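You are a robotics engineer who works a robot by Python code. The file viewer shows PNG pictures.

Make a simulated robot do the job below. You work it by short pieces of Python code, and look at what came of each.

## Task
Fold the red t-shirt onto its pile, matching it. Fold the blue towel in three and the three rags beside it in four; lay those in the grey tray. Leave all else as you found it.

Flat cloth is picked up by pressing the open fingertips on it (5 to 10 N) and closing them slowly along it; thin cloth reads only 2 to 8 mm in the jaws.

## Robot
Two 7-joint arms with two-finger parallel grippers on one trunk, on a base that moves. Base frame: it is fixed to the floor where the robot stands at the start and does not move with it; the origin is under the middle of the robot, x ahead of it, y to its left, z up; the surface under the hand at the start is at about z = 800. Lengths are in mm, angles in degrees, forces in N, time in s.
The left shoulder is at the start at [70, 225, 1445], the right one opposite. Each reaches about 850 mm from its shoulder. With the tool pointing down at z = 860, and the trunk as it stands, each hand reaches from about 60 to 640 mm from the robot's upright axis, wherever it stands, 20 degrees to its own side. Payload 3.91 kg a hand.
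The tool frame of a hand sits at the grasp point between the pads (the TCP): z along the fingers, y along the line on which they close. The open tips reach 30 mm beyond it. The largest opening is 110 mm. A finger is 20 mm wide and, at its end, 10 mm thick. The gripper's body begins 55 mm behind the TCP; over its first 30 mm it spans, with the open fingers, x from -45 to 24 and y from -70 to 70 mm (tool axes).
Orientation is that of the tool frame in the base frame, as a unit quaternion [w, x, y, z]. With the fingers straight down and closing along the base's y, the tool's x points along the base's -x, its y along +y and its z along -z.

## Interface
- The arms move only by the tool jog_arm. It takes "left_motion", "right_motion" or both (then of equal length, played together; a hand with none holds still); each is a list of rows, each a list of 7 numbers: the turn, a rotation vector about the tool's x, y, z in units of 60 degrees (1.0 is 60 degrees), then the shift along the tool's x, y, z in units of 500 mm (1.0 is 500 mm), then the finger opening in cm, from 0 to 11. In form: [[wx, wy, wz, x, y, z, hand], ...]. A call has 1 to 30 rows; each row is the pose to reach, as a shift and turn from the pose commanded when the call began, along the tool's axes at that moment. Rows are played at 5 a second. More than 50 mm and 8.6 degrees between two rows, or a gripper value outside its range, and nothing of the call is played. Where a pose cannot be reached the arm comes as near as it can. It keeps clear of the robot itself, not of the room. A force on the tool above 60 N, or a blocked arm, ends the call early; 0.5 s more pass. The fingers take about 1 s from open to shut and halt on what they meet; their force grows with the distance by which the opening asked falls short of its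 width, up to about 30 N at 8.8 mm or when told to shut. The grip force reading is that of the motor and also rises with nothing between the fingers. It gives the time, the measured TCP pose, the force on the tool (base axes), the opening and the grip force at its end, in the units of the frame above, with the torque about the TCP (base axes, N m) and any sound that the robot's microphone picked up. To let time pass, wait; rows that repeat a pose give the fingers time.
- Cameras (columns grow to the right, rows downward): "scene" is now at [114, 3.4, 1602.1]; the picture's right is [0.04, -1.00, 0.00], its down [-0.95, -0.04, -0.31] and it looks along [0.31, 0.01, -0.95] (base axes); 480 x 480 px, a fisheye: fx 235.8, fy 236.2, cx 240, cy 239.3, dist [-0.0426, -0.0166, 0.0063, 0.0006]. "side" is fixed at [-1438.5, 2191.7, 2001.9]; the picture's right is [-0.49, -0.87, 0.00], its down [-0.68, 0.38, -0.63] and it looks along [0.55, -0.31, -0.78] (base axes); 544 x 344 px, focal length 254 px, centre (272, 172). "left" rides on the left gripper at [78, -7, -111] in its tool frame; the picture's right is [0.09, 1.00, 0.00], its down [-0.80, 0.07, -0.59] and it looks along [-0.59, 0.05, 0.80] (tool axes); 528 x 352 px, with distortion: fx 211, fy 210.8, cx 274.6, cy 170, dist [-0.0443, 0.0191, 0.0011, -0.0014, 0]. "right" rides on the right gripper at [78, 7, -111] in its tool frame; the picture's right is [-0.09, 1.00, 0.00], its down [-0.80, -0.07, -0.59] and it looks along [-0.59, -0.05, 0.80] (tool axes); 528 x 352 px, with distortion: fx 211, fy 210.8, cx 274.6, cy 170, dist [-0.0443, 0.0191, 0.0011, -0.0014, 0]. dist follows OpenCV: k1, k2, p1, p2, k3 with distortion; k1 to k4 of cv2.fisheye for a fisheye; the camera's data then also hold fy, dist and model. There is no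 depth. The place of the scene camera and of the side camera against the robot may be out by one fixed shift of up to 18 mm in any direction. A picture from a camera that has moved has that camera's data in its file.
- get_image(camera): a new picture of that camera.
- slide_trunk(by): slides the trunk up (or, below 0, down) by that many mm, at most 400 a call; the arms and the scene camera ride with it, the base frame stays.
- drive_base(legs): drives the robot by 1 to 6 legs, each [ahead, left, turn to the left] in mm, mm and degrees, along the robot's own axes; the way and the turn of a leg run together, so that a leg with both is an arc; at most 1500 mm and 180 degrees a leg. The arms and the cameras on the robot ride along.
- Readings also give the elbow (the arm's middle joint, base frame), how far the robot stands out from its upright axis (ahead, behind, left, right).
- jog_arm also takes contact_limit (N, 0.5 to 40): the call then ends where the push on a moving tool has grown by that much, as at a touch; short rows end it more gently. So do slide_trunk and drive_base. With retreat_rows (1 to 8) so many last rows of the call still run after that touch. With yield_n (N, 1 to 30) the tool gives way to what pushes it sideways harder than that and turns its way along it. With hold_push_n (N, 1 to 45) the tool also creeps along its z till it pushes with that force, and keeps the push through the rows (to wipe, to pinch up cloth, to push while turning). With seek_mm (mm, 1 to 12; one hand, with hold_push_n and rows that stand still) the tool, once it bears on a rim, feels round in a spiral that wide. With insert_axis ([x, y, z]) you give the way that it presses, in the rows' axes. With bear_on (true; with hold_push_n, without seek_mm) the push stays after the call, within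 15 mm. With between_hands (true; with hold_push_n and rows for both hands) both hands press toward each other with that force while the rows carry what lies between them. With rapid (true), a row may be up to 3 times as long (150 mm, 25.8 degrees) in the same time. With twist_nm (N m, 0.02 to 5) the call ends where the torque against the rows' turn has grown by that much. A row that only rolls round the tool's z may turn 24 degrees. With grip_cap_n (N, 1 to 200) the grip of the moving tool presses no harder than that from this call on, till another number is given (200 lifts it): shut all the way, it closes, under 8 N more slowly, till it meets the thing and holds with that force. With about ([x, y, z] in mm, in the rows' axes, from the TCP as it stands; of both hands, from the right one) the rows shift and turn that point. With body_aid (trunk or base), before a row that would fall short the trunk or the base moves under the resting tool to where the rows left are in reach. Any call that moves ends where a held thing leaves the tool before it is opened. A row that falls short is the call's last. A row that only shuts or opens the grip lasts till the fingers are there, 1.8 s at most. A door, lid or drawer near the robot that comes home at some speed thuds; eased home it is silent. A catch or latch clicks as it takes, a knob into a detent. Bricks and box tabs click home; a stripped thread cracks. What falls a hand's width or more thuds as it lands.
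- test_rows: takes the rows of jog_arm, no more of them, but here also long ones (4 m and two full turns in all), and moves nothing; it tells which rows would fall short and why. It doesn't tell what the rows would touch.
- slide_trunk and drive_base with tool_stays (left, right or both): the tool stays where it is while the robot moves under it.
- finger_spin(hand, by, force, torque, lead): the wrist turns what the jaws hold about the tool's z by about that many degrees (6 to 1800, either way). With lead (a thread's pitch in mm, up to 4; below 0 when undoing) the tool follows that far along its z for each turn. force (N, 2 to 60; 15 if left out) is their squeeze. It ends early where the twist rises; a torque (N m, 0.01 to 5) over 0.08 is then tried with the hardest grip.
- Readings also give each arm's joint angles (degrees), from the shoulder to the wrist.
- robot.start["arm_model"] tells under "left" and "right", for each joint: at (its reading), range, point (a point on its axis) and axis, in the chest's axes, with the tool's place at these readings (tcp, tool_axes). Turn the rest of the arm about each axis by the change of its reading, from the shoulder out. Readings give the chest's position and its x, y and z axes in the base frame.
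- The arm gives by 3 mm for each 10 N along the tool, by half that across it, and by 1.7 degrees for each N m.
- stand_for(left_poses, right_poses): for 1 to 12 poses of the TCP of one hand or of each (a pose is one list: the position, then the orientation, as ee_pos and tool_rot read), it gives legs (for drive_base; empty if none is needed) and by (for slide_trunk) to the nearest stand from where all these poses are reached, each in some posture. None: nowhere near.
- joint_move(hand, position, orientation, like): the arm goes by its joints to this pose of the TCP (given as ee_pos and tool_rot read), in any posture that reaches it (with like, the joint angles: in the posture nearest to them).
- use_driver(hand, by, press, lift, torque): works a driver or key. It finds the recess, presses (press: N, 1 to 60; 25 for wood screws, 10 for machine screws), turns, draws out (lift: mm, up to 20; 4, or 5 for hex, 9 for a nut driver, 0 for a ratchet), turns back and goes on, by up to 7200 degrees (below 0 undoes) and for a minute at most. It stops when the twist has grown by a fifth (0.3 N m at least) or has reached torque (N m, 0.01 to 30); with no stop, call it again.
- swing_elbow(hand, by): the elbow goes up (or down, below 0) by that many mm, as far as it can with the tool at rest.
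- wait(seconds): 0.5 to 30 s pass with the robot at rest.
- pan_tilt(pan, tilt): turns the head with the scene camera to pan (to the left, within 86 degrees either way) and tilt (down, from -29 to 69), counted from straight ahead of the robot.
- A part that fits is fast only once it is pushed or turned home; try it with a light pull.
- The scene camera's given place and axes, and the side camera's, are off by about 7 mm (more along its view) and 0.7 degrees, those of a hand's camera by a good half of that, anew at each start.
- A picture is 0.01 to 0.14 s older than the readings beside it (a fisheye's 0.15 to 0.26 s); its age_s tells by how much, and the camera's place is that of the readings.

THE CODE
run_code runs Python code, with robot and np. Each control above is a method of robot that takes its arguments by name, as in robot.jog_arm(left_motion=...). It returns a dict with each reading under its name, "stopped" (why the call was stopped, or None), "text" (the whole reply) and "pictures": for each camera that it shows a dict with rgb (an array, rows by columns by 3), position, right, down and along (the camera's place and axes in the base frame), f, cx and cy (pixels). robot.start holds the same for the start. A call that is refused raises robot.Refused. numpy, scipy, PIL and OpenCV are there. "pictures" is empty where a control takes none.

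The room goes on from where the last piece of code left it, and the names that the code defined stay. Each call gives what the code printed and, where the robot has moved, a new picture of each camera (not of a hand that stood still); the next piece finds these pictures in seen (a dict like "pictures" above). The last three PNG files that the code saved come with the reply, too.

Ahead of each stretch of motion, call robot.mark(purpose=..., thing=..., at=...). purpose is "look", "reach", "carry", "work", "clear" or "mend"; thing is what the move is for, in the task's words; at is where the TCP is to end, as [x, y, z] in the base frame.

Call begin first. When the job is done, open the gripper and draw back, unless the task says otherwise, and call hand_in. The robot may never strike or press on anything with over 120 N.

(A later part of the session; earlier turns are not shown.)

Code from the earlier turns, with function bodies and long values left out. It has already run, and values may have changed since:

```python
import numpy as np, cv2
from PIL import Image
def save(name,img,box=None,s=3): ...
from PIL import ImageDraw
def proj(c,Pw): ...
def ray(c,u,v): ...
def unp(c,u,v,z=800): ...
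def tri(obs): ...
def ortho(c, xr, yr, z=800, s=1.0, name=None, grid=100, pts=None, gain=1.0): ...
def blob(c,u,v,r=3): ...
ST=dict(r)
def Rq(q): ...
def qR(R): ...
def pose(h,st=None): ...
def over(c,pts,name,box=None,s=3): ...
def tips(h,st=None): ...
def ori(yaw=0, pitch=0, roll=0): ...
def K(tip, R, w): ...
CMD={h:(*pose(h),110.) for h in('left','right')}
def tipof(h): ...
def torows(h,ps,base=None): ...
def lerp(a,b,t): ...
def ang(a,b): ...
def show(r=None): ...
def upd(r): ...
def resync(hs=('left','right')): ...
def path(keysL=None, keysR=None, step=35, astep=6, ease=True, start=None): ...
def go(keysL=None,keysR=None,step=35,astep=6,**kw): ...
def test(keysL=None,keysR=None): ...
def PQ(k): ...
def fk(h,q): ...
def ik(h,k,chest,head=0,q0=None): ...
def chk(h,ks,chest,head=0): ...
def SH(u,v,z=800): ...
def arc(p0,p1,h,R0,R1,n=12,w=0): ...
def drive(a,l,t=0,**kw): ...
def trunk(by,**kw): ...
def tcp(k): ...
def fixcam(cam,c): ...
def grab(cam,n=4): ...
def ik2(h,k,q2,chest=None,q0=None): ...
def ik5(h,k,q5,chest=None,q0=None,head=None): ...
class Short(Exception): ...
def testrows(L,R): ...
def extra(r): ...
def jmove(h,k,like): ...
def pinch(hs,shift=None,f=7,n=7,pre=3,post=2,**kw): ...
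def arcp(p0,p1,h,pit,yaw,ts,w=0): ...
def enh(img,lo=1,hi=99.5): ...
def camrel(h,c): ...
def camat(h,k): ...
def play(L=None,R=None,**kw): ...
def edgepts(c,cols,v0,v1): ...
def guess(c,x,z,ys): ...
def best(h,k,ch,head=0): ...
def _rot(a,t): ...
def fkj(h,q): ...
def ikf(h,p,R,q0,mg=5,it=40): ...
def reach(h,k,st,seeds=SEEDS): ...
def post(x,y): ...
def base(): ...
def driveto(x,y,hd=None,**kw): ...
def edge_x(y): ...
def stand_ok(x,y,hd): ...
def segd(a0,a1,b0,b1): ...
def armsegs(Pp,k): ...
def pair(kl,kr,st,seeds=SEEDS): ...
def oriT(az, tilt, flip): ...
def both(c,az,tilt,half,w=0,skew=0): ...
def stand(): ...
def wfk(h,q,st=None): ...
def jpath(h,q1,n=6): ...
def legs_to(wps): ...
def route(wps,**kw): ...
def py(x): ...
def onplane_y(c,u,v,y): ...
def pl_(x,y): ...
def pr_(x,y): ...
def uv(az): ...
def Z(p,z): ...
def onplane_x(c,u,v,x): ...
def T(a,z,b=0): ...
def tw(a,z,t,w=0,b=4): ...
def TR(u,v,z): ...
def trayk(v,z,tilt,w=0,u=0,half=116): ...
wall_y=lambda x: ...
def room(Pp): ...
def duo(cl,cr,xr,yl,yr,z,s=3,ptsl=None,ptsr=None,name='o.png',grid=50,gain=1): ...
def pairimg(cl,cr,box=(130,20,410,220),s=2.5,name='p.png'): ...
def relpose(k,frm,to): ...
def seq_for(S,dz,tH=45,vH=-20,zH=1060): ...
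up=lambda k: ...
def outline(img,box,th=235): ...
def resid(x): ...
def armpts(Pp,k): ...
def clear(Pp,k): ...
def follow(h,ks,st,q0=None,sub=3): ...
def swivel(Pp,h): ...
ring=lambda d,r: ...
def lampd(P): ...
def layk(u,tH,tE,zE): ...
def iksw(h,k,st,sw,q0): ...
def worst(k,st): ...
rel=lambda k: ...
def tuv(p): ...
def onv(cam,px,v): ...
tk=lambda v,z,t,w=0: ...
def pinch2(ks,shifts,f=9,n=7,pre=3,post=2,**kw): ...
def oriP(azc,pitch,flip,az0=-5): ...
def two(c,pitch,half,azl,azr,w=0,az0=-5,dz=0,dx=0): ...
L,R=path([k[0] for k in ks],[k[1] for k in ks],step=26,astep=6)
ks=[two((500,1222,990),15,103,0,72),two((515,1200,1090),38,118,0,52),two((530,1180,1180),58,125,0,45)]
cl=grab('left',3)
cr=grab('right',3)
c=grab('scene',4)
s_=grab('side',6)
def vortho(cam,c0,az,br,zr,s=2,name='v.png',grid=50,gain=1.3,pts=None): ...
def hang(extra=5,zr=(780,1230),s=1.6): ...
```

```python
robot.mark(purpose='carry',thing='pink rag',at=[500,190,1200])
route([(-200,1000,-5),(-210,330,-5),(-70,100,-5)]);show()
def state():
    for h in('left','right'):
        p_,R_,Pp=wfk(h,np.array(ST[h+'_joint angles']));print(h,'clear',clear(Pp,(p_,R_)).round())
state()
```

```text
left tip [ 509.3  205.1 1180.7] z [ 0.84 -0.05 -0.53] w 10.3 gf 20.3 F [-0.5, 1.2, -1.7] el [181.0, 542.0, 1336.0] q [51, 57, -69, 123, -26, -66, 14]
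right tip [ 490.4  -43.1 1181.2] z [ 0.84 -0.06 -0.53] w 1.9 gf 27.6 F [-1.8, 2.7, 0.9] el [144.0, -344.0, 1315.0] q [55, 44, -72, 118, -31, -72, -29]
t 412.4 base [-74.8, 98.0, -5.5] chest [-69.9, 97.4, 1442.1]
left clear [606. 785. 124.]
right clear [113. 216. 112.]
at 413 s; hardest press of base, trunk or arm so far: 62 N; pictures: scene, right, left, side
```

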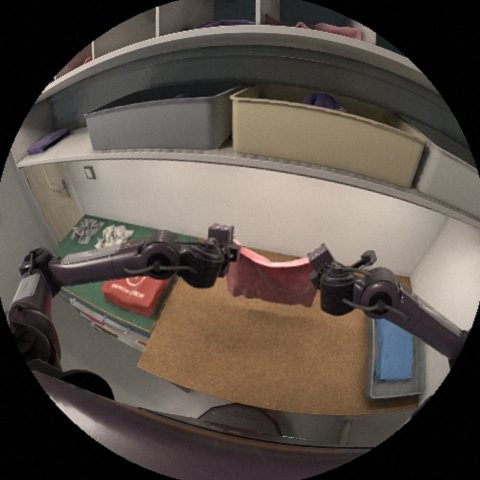

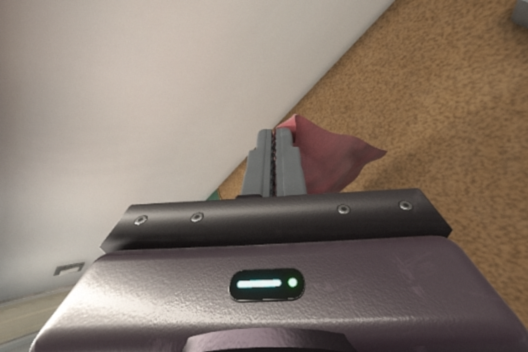

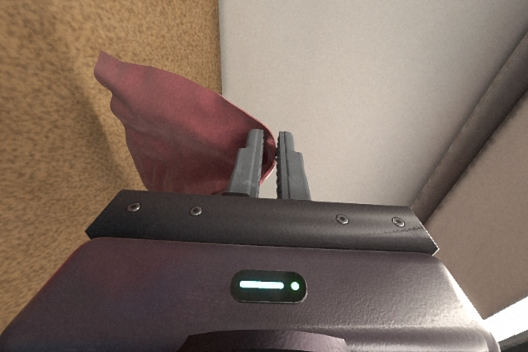

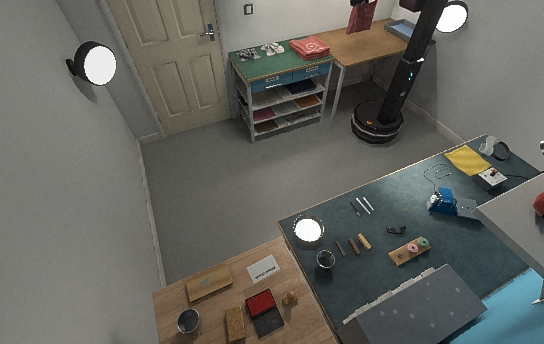

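```python
def rk(a,z,p,half=139,w=0,b=15,azl=0,azr=45,**kw): return two(T(a,z,b),p,half,azl,azr,w,**kw)
def sim(ks,sub=2):
    print(testrows([k[0] for k in ks],[k[1] for k in ks]))
    for h,i in(('left',0),('right',1)):
        f=follow(h,[CMD[h]]+[k[i] for k in ks],stand(),q0=ST[h+'_joint angles'],sub=sub)
        print(h,'err',round(max(x[1] for x in f),1),'clear',np.min([clear(x[2],x[3]) for x in f],0).round(),'q4',int(min(x[0][3] for x in f)),'end',f[-1][0].round(),f[-1][2][3].round())
A=[rk(170,1150,58,134),rk(110,1122,58)]
B=[rk(135,1100,57),rk(175,1082,55),rk(230,1040,50),rk(290,975,45),rk(350,905,38)]
C=[rk(300,888,33),rk(235,866,28),rk(195,845,24),rk(165,806,18)]
sim(A+B+C)
```

```text
every row is in reach
left err 0.4 clear [571. 786. 125.] q4 53 end [ 46.  31. -94.  68. -32. -31.  21.] [ 223.  433. 1258.]
right err 0.4 clear [114. 194. 113.] q4 47 end [  53.   20. -104.   63.  -34.  -30.  -12.] [ 193. -239. 1264.]
at 415 s; hardest press of base, trunk or arm so far: 62 N; pictures: scene, side
```

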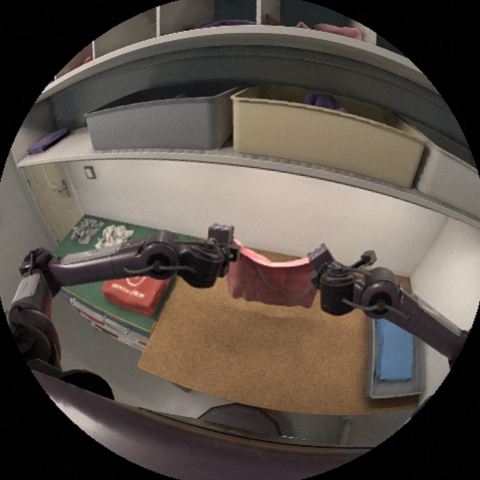

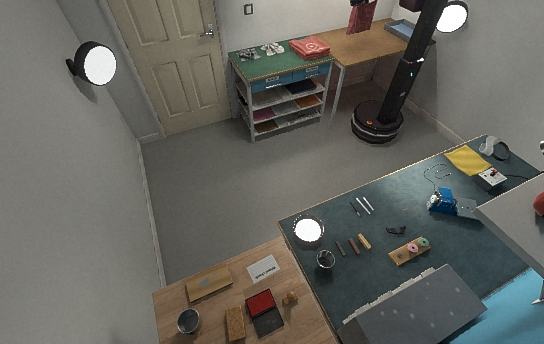

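```python
robot.mark(purpose='work',thing='pink rag',at=tcp(C[-1][0]))
go([k[0] for k in A],[k[1] for k in A],step=20,astep=5);show()
hang(zr=(760,1180))
```

```text
left tip [ 387.5  228.8 1122.1] z [ 0.84 -0.07 -0.53] w 10.3 gf 20.4 F [-0.6, -0.5, 0.0] el [200.1, 535.0, 1352.0] q [65, 54, -130, 134, 77, -64, -51]
right tip [ 362.2  -49.8 1121.7] z [ 0.84 -0.07 -0.53] w 1.9 gf 28.3 F [-0.6, 2.4, 1.9] el [187.0, -342.0, 1426.0] q [89, 42, -131, 134, -7, -83, -9]
t 418.0 base [-74.8, 98.1, -5.5] chest [-71.6, 98.7, 1442.0]
at 420 s; hardest press of base, trunk or arm so far: 62 N; pictures: scene, right, left, side, v.png
```

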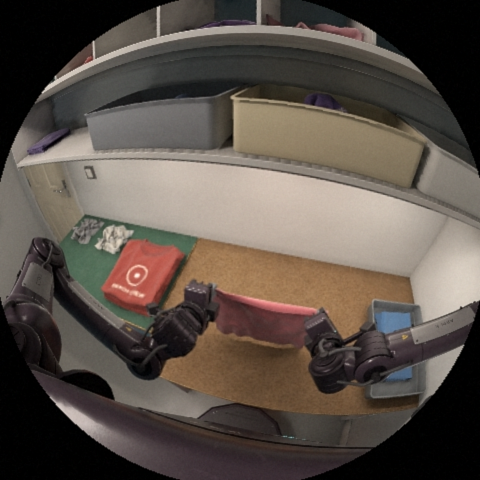

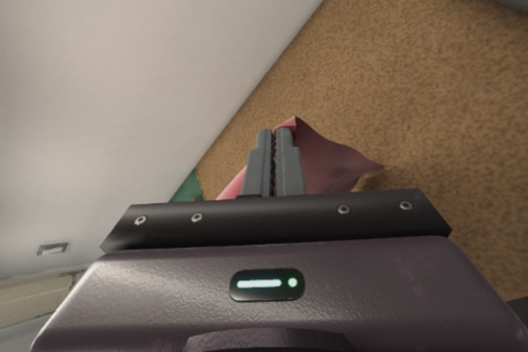

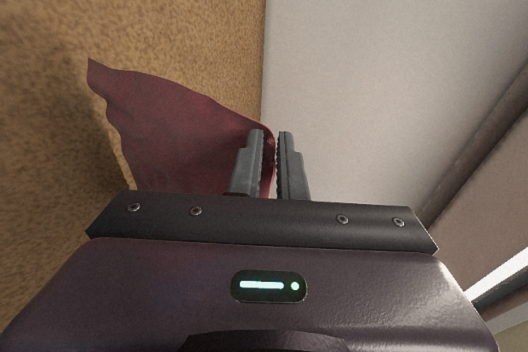

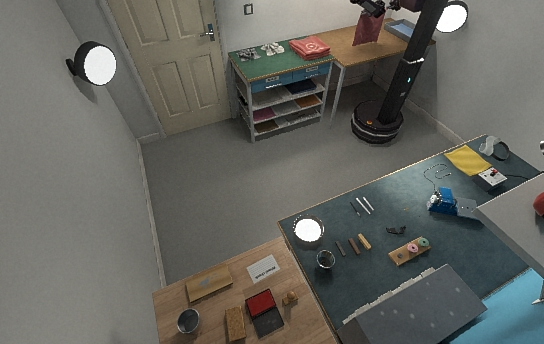

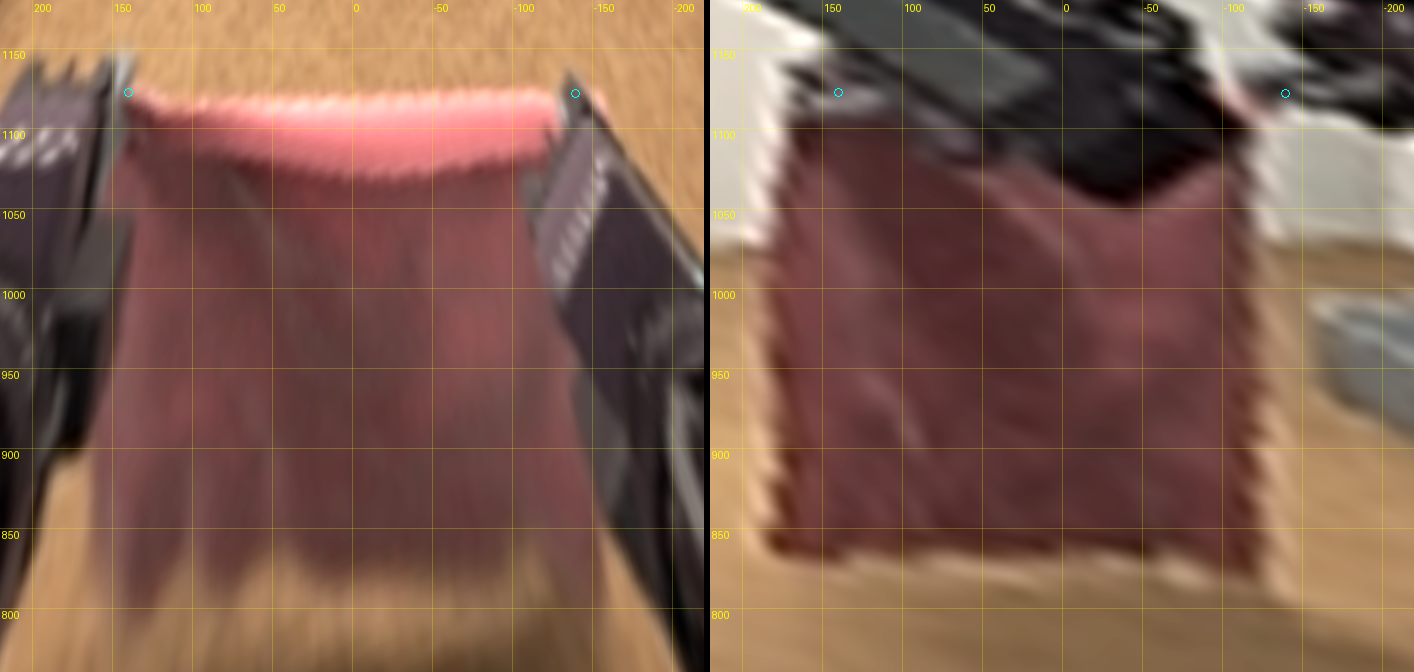

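```python
B=[rk(135,1096,57),rk(175,1077,55),rk(230,1036,50),rk(290,972,45),rk(350,905,38)]
sim(B+C)
for h,i in(('left',0),('right',1)):
    for x in follow(h,[k[i] for k in B+C],stand(),q0=ST[h+'_joint angles'],sub=1): print(h,x[0].round(),x[2][3].round(),clear(x[2],x[3]).round())
```

```text
every row is in reach
left err 0.3 clear [573. 799. 220.] q4 52 end [ 43.  31. -88.  67. -32. -33.  17.] [ 212.  435. 1249.]
right err 0.4 clear [170. 224. 193.] q4 46 end [  55.   19. -108.   63.  -34.  -28.   -8.] [ 199. -234. 1271.]
left [  66.   57. -124.  128.   51.  -64.  -29.] [ 194.  544. 1361.] [576. 799. 250.]
left [  63.   59. -111.  121.   21.  -62.   -8.] [ 188.  547. 1358.] [588. 799. 239.]
left [ 57.  53. -97. 107.  -4. -55.   8.] [ 202.  525. 1335.] [604. 799. 241.]
left [ 56.  41. -93.  85. -12. -43.  11.] [ 230.  478. 1307.] [628. 799. 227.]
left [ 55.  24. -90.  52. -20. -28.  10.] [ 257.  395. 1282.] [664. 799. 217.]
left [ 53.  28. -89.  61. -24. -31.  13.] [ 246.  419. 1279.] [647. 799. 233.]
left [ 49.  33. -90.  71. -27. -35.  16.] [ 228.  444. 1273.] [626. 799. 259.]
left [ 47.  34. -90.  73. -29. -36.  18.] [ 219.  450. 1266.] [616. 799. 277.]
left [ 44.  31. -90.  67. -32. -32.  19.] [ 216.  434. 1252.] [616. 799. 294.]
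right [  88.   39. -131.  126.   -7.  -78.   -8.] [ 197. -332. 1421.] [223. 234. 209.]
right [  82.   41. -123.  118.  -10.  -70.  -11.] [ 189. -337. 1398.] [200. 229. 217.]
right [  73.   38. -112.  104.  -17.  -59.  -13.] [ 190. -325. 1364.] [179. 240. 212.]
right [  68.   29. -109.   81.  -19.  -45.  -14.] [ 211. -283. 1337.] [192. 285. 199.]
right [  63.   12. -107.   47.  -23.  -25.  -18.] [ 230. -202. 1302.] [224. 366. 199.]
right [  62.   17. -106.   57.  -27.  -29.  -15.] [ 222. -226. 1301.] [205. 342. 210.]
right [  60.   22. -106.   67.  -30.  -33.  -11.] [ 208. -248. 1294.] [181. 319. 229.]
right [  58.   23. -106.   69.  -32.  -33.  -10.] [ 200. -253. 1285.] [169. 314. 240.]
right [  54.   20. -106.   63.  -34.  -29.  -10.] [ 195. -236. 1268.] [165. 330. 253.]
at 420 s; hardest press of base, trunk or arm so far: 62 N; pictures: scene, side
```

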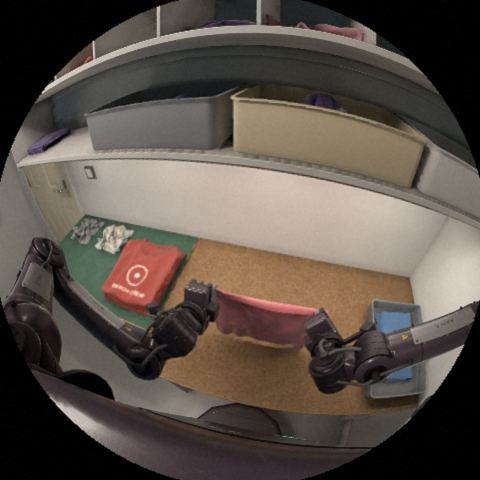

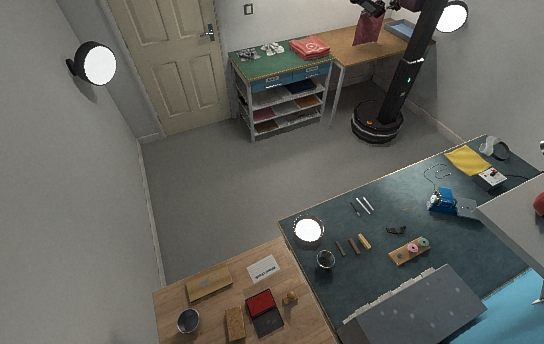

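```python
B=[rk(135,1098,57),rk(185,1079,55),rk(240,1040,50),rk(298,975,45),rk(356,905,38)]
go([k[0] for k in B],[k[1] for k in B],step=18,astep=4);show()
c=grab('scene',6);ortho(c,(330,680),(-130,290),z=802,s=2.5,name='o.png',grid=50,gain=1.2,pts=[tipof('left'),tipof('right')])
cl=grab('left',4);cr=grab('right',4);pairimg(cl,cr,box=(0,0,528,260),s=1.35)
```

```text
left tip [631.9 204.8 904.9] z [ 0.62 -0.06 -0.79] w 10.8 gf 21.1 F [-0.2, -0.9, -1.3] el [248.0, 397.0, 1272.0] q [52, 24, -83, 53, -19, -30, 3]
right tip [607.3 -70.7 904.4] z [ 0.61 -0.05 -0.79] w 1.9 gf 27.7 F [-1.1, 3.9, 0.7] el [229.0, -203.0, 1304.0] q [63, 12, -107, 47, -22, -25, -18]
t 424.7 base [-74.8, 98.1, -5.5] chest [-69.0, 98.7, 1442.9]
at 425 s; hardest press of base, trunk or arm so far: 62 N; pictures: scene, right, left, side, o.png, p.png
```

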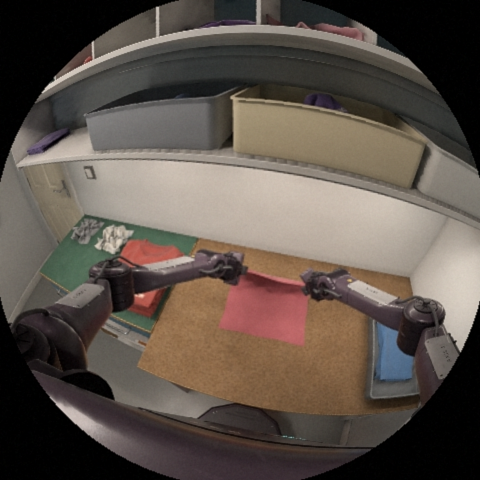

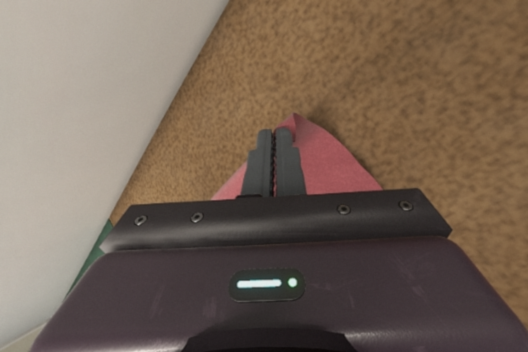

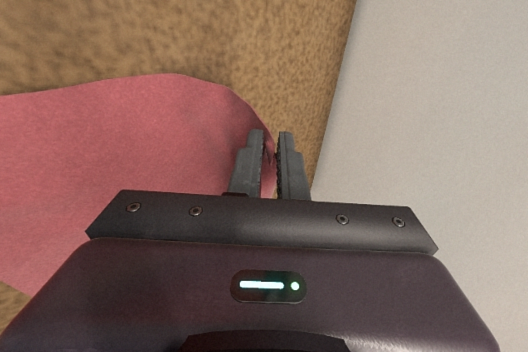

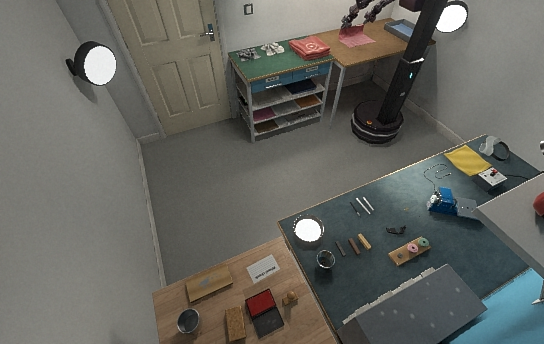

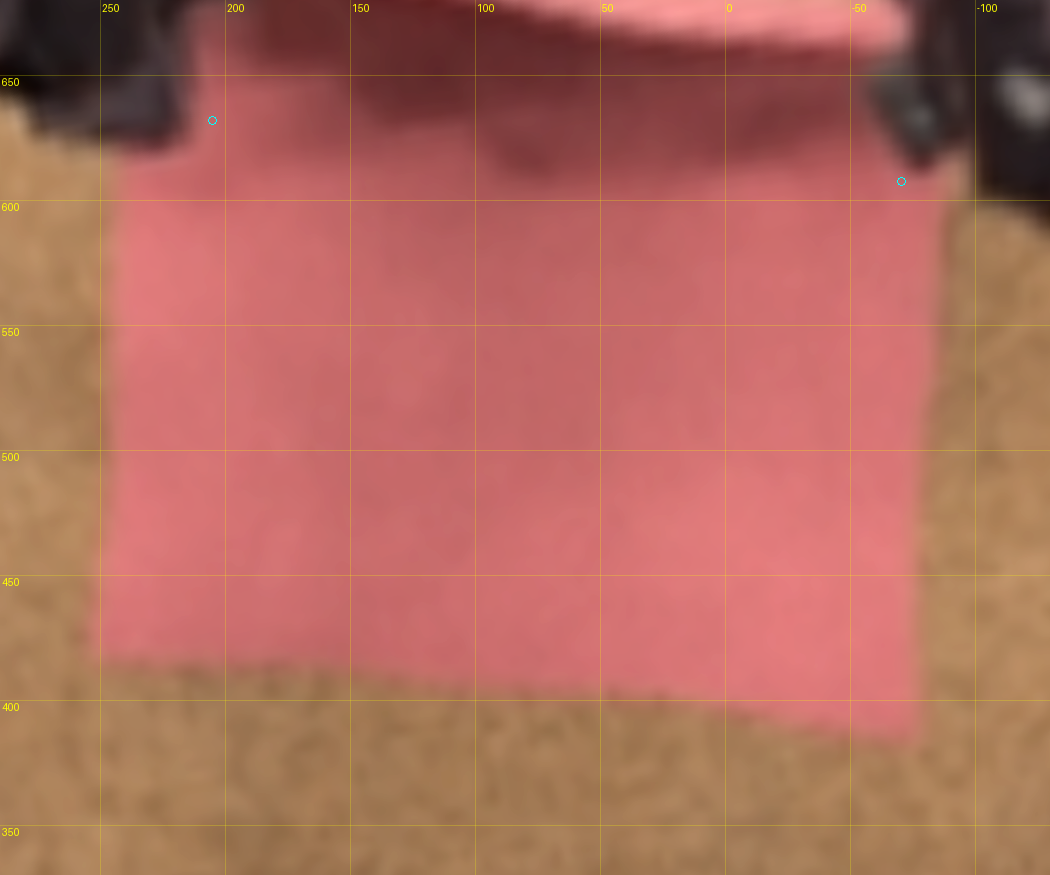

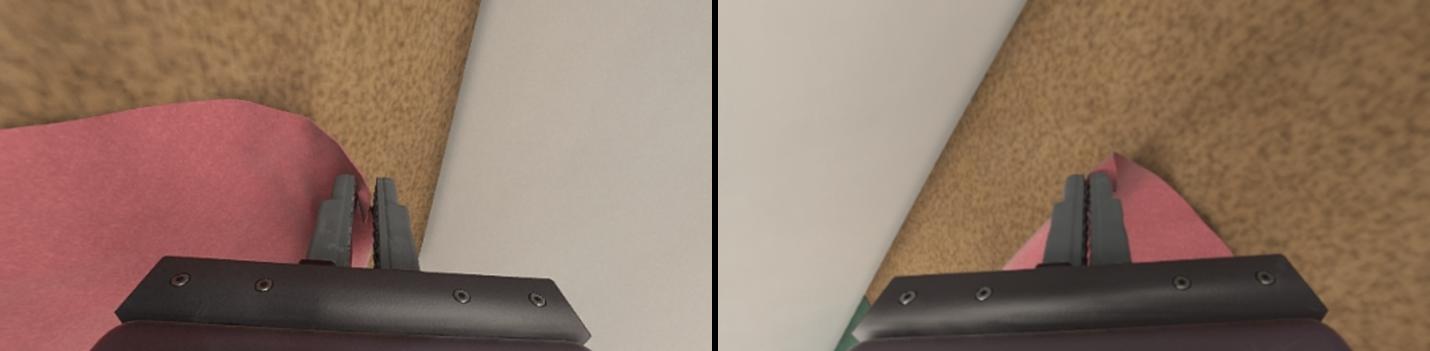

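```python
C=[rk(305,892,33,b=13),rk(245,868,27,b=11),rk(200,840,22,b=10)]
go([k[0] for k in C],[k[1] for k in C],step=18,astep=4);show()
c=grab('scene',6);ortho(c,(330,680),(-130,290),z=802,s=2.5,name='a.png',grid=50,gain=1.2,pts=[tipof('left'),tipof('right')])
cl=grab('left',4);cr=grab('right',4);pairimg(cl,cr,box=(60,0,470,230),s=1.7)
duo(cl,cr,(350,620),(150,300),(-130,20),802,s=3.5,ptsl=tips('left'),ptsr=tips('right'),gain=1.2,grid=25)
```

```text
left tip [475.5 213.  839.7] z [ 0.37 -0.03 -0.93] w 10.8 gf 22.1 F [1.1, -0.8, -1.1] el [211.9, 442.0, 1253.0] q [44, 32, -83, 71, -32, -37, 14]
right tip [452.1 -63.3 840.6] z [ 0.38 -0.03 -0.93] w 1.9 gf 28.2 F [-0.7, 1.1, 0.3] el [201.0, -251.0, 1288.0] q [58, 22, -107, 68, -34, -31, -9]
t 428.4 base [-74.8, 98.1, -5.5] chest [-70.0, 98.5, 1442.2]
at 429 s; hardest press of base, trunk or arm so far: 62 N; pictures: scene, right, left, side, a.png, p.png, o.png
```

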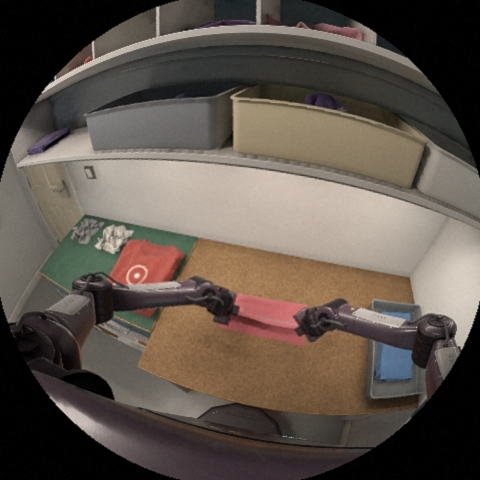

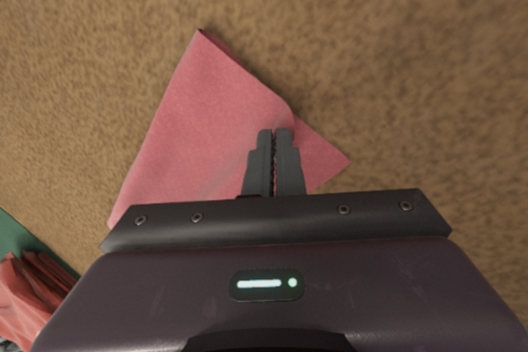

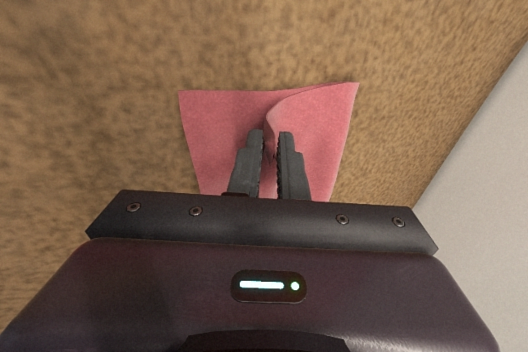

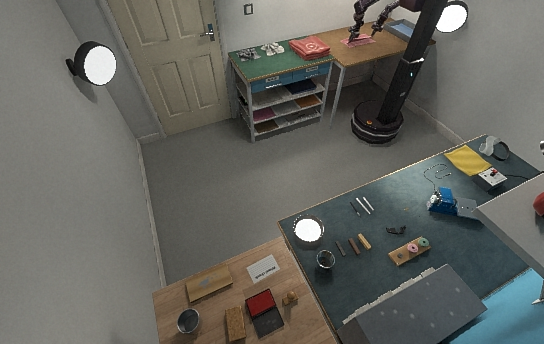

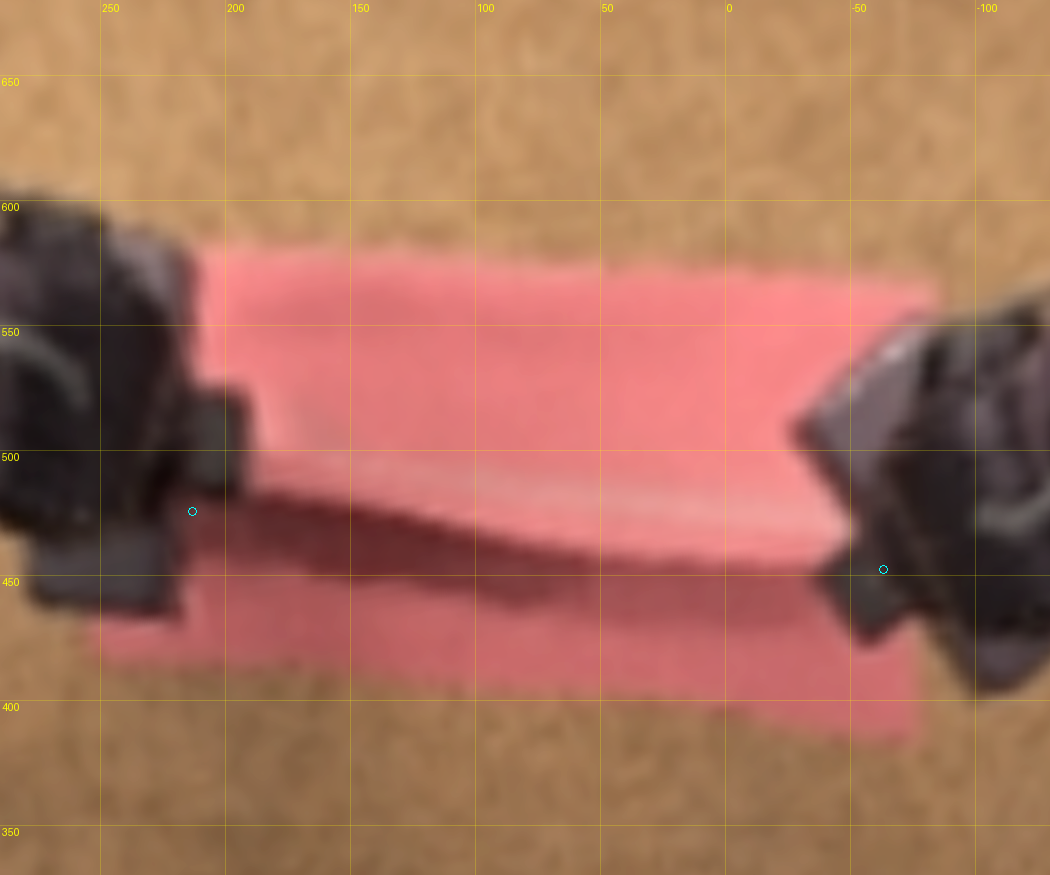

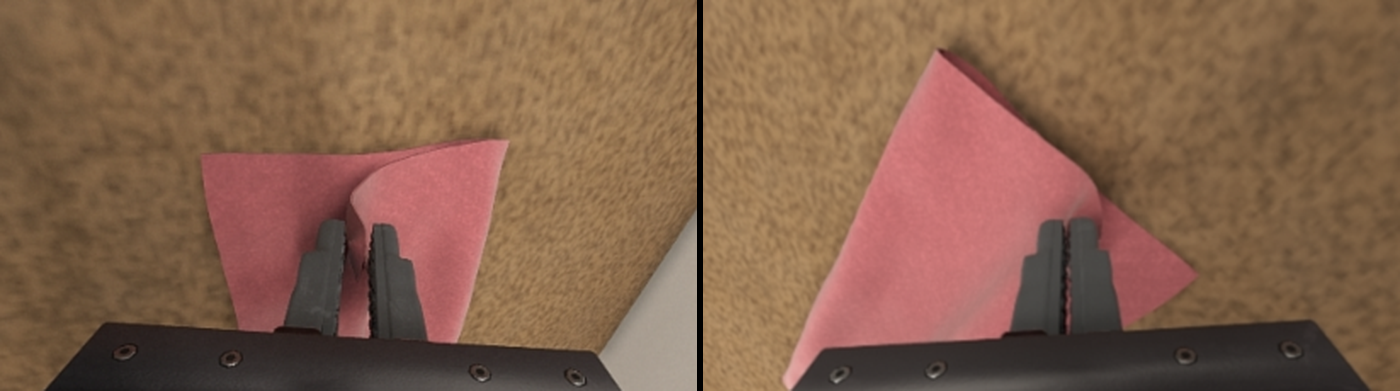

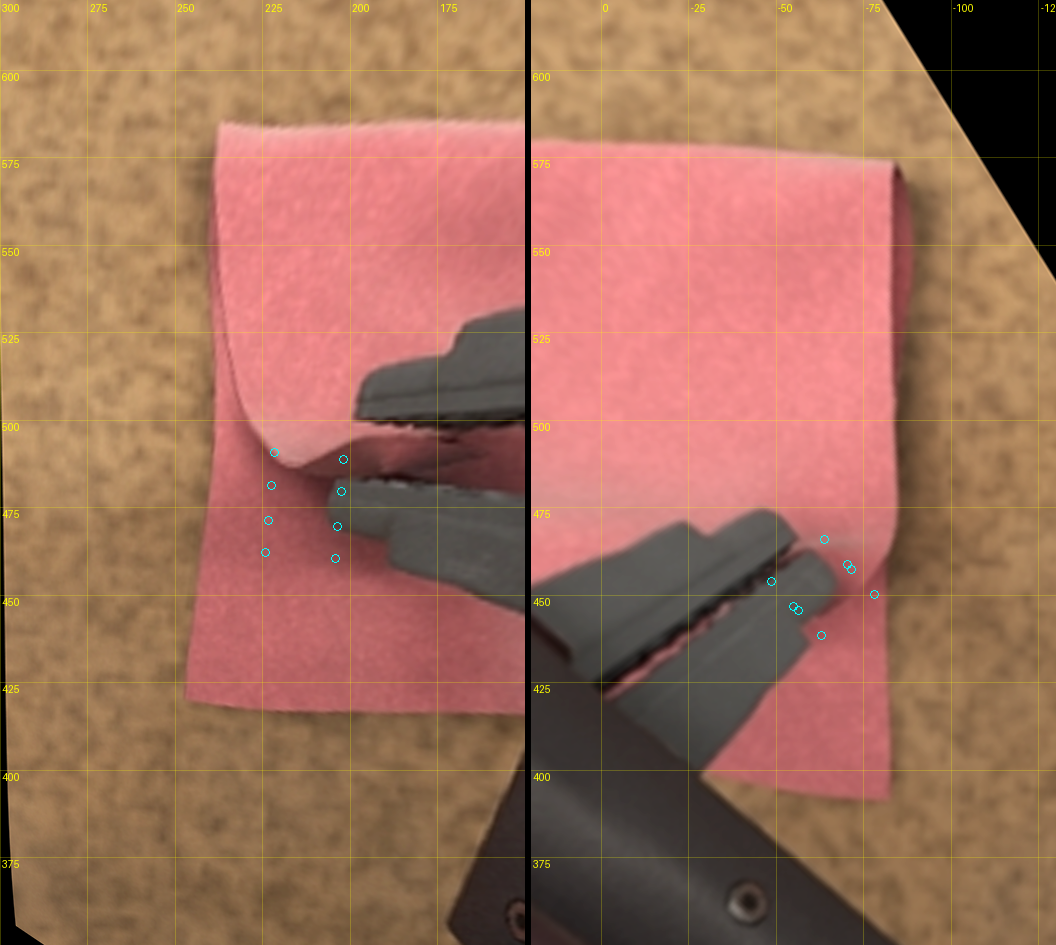

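```python
RL=oriP(0,20,-1);RR=oriP(45,16,1)
Lk=[K((466,216,822),RL,0),K((459,218,808),RL,0)];Rk=[K((430,-60,824),RR,0),K((412,-58,807),RR,0)]
go(Lk,Rk,step=12);
robot.mark(purpose='clear',thing='pink rag',at=[440,220,850])
Lo=[K((459-d,218+d*.1,808+z),RL,w) for d,z,w in((0,0,18),(4,0,28),(10,1,36),(16,4,40),(20,12,40),(22,28,40))]
Ro=[K((412-d*.7,-58-d*.7,807+z),RR,w) for d,z,w in((0,0,10),(3,0,18),(7,1,24),(12,4,28),(16,12,30),(18,28,30))]
play(Lo,Ro,grip_cap_n=25);show()
c=grab('scene',6);ortho(c,(330,680),(-130,290),z=802,s=2.5,name='a.png',grid=50,gain=1.2,pts=[tipof('left'),tipof('right')])
cl=grab('left',4);cr=grab('right',4);pairimg(cl,cr,box=(120,0,410,200),s=2.4)
```

```text
left tip [437.4 220.8 835.6] z [ 0.34 -0.03 -0.94] w 40.2 gf 0.0 F [-0.1, -0.3, -1.8] el [197.0, 461.0, 1252.0] q [41, 36, -83, 77, -32, -39, 16]
right tip [400.  -71.8 836.4] z [ 0.27 -0.02 -0.96] w 30.8 gf 0.1 F [-0.2, 1.4, -1.1] el [191.0, -271.0, 1291.0] q [58, 27, -107, 75, -39, -30, -6]
t 432.5 base [-74.8, 98.1, -5.5] chest [-70.2, 98.6, 1442.3]
at 433 s; hardest press of base, trunk or arm so far: 62 N; pictures: scene, right, left, side, a.png, p.png
```

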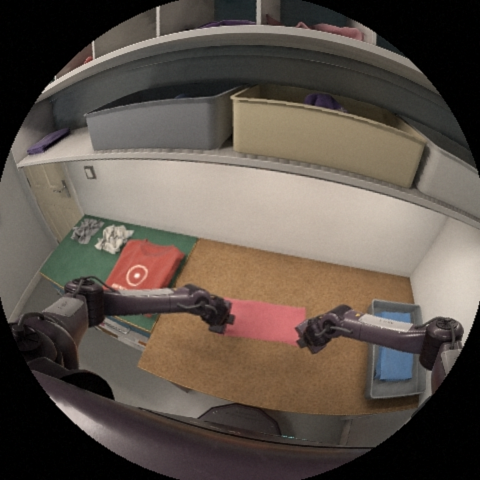

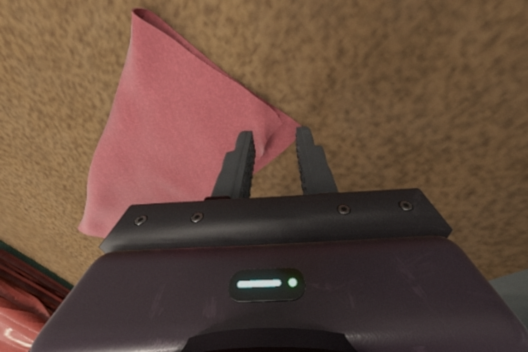

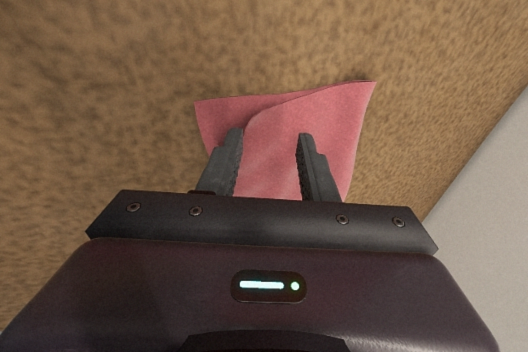

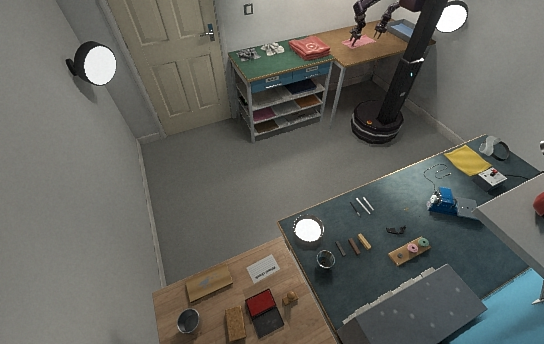

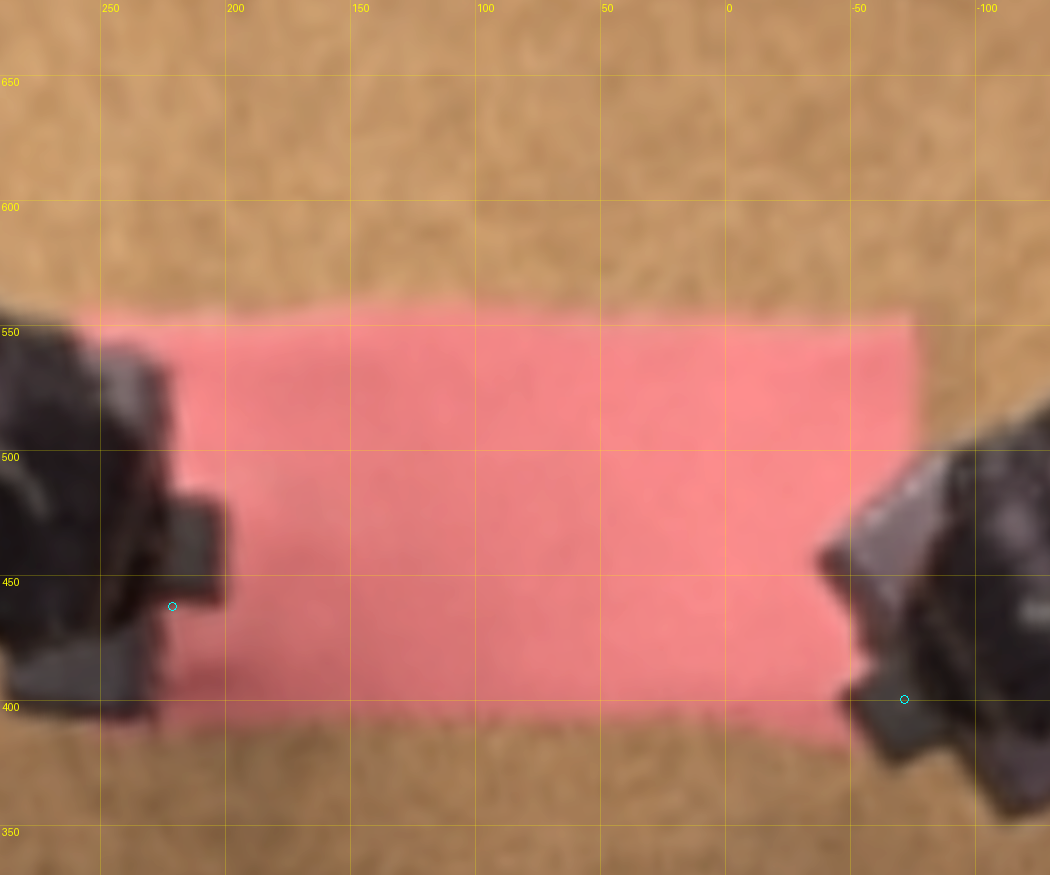

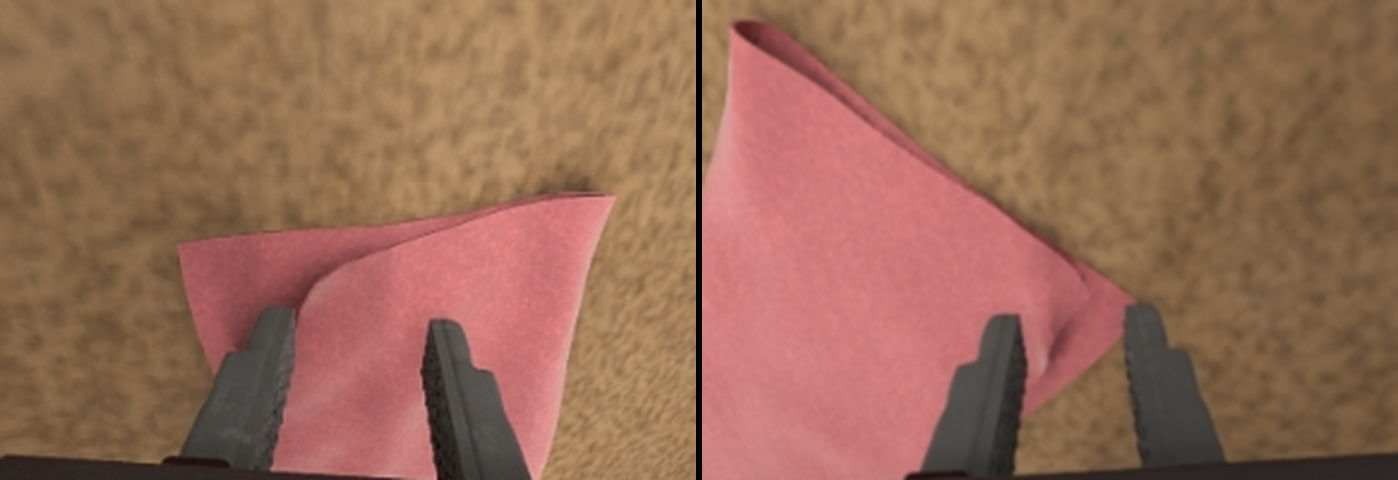

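```python
duo(cl,cr,(360,600),(140,300),(-130,30),803,s=4,ptsl=tips('left'),ptsr=tips('right'),gain=1.2,grid=25)
def hi(img,box,s,name):
    g=img[box[1]:box[3],box[0]:box[2]].astype(float);m=g.mean(2);lo,hi_=np.percentile(m,[1,99.5]);o=np.clip((g-lo*.9)/(hi_-lo*.9)*200,0,255).astype(np.uint8);save(name,o,None,s)
cl=grab('left',12);cr=grab('right',12)
hi(cl['rgb'],(180,80,320,200),7,'l.png');hi(cr['rgb'],(220,80,330,200),7,'r.png')
```

```text
at 433 s; hardest press of base, trunk or arm so far: 62 N; pictures: o.png, l.png, r.png
```

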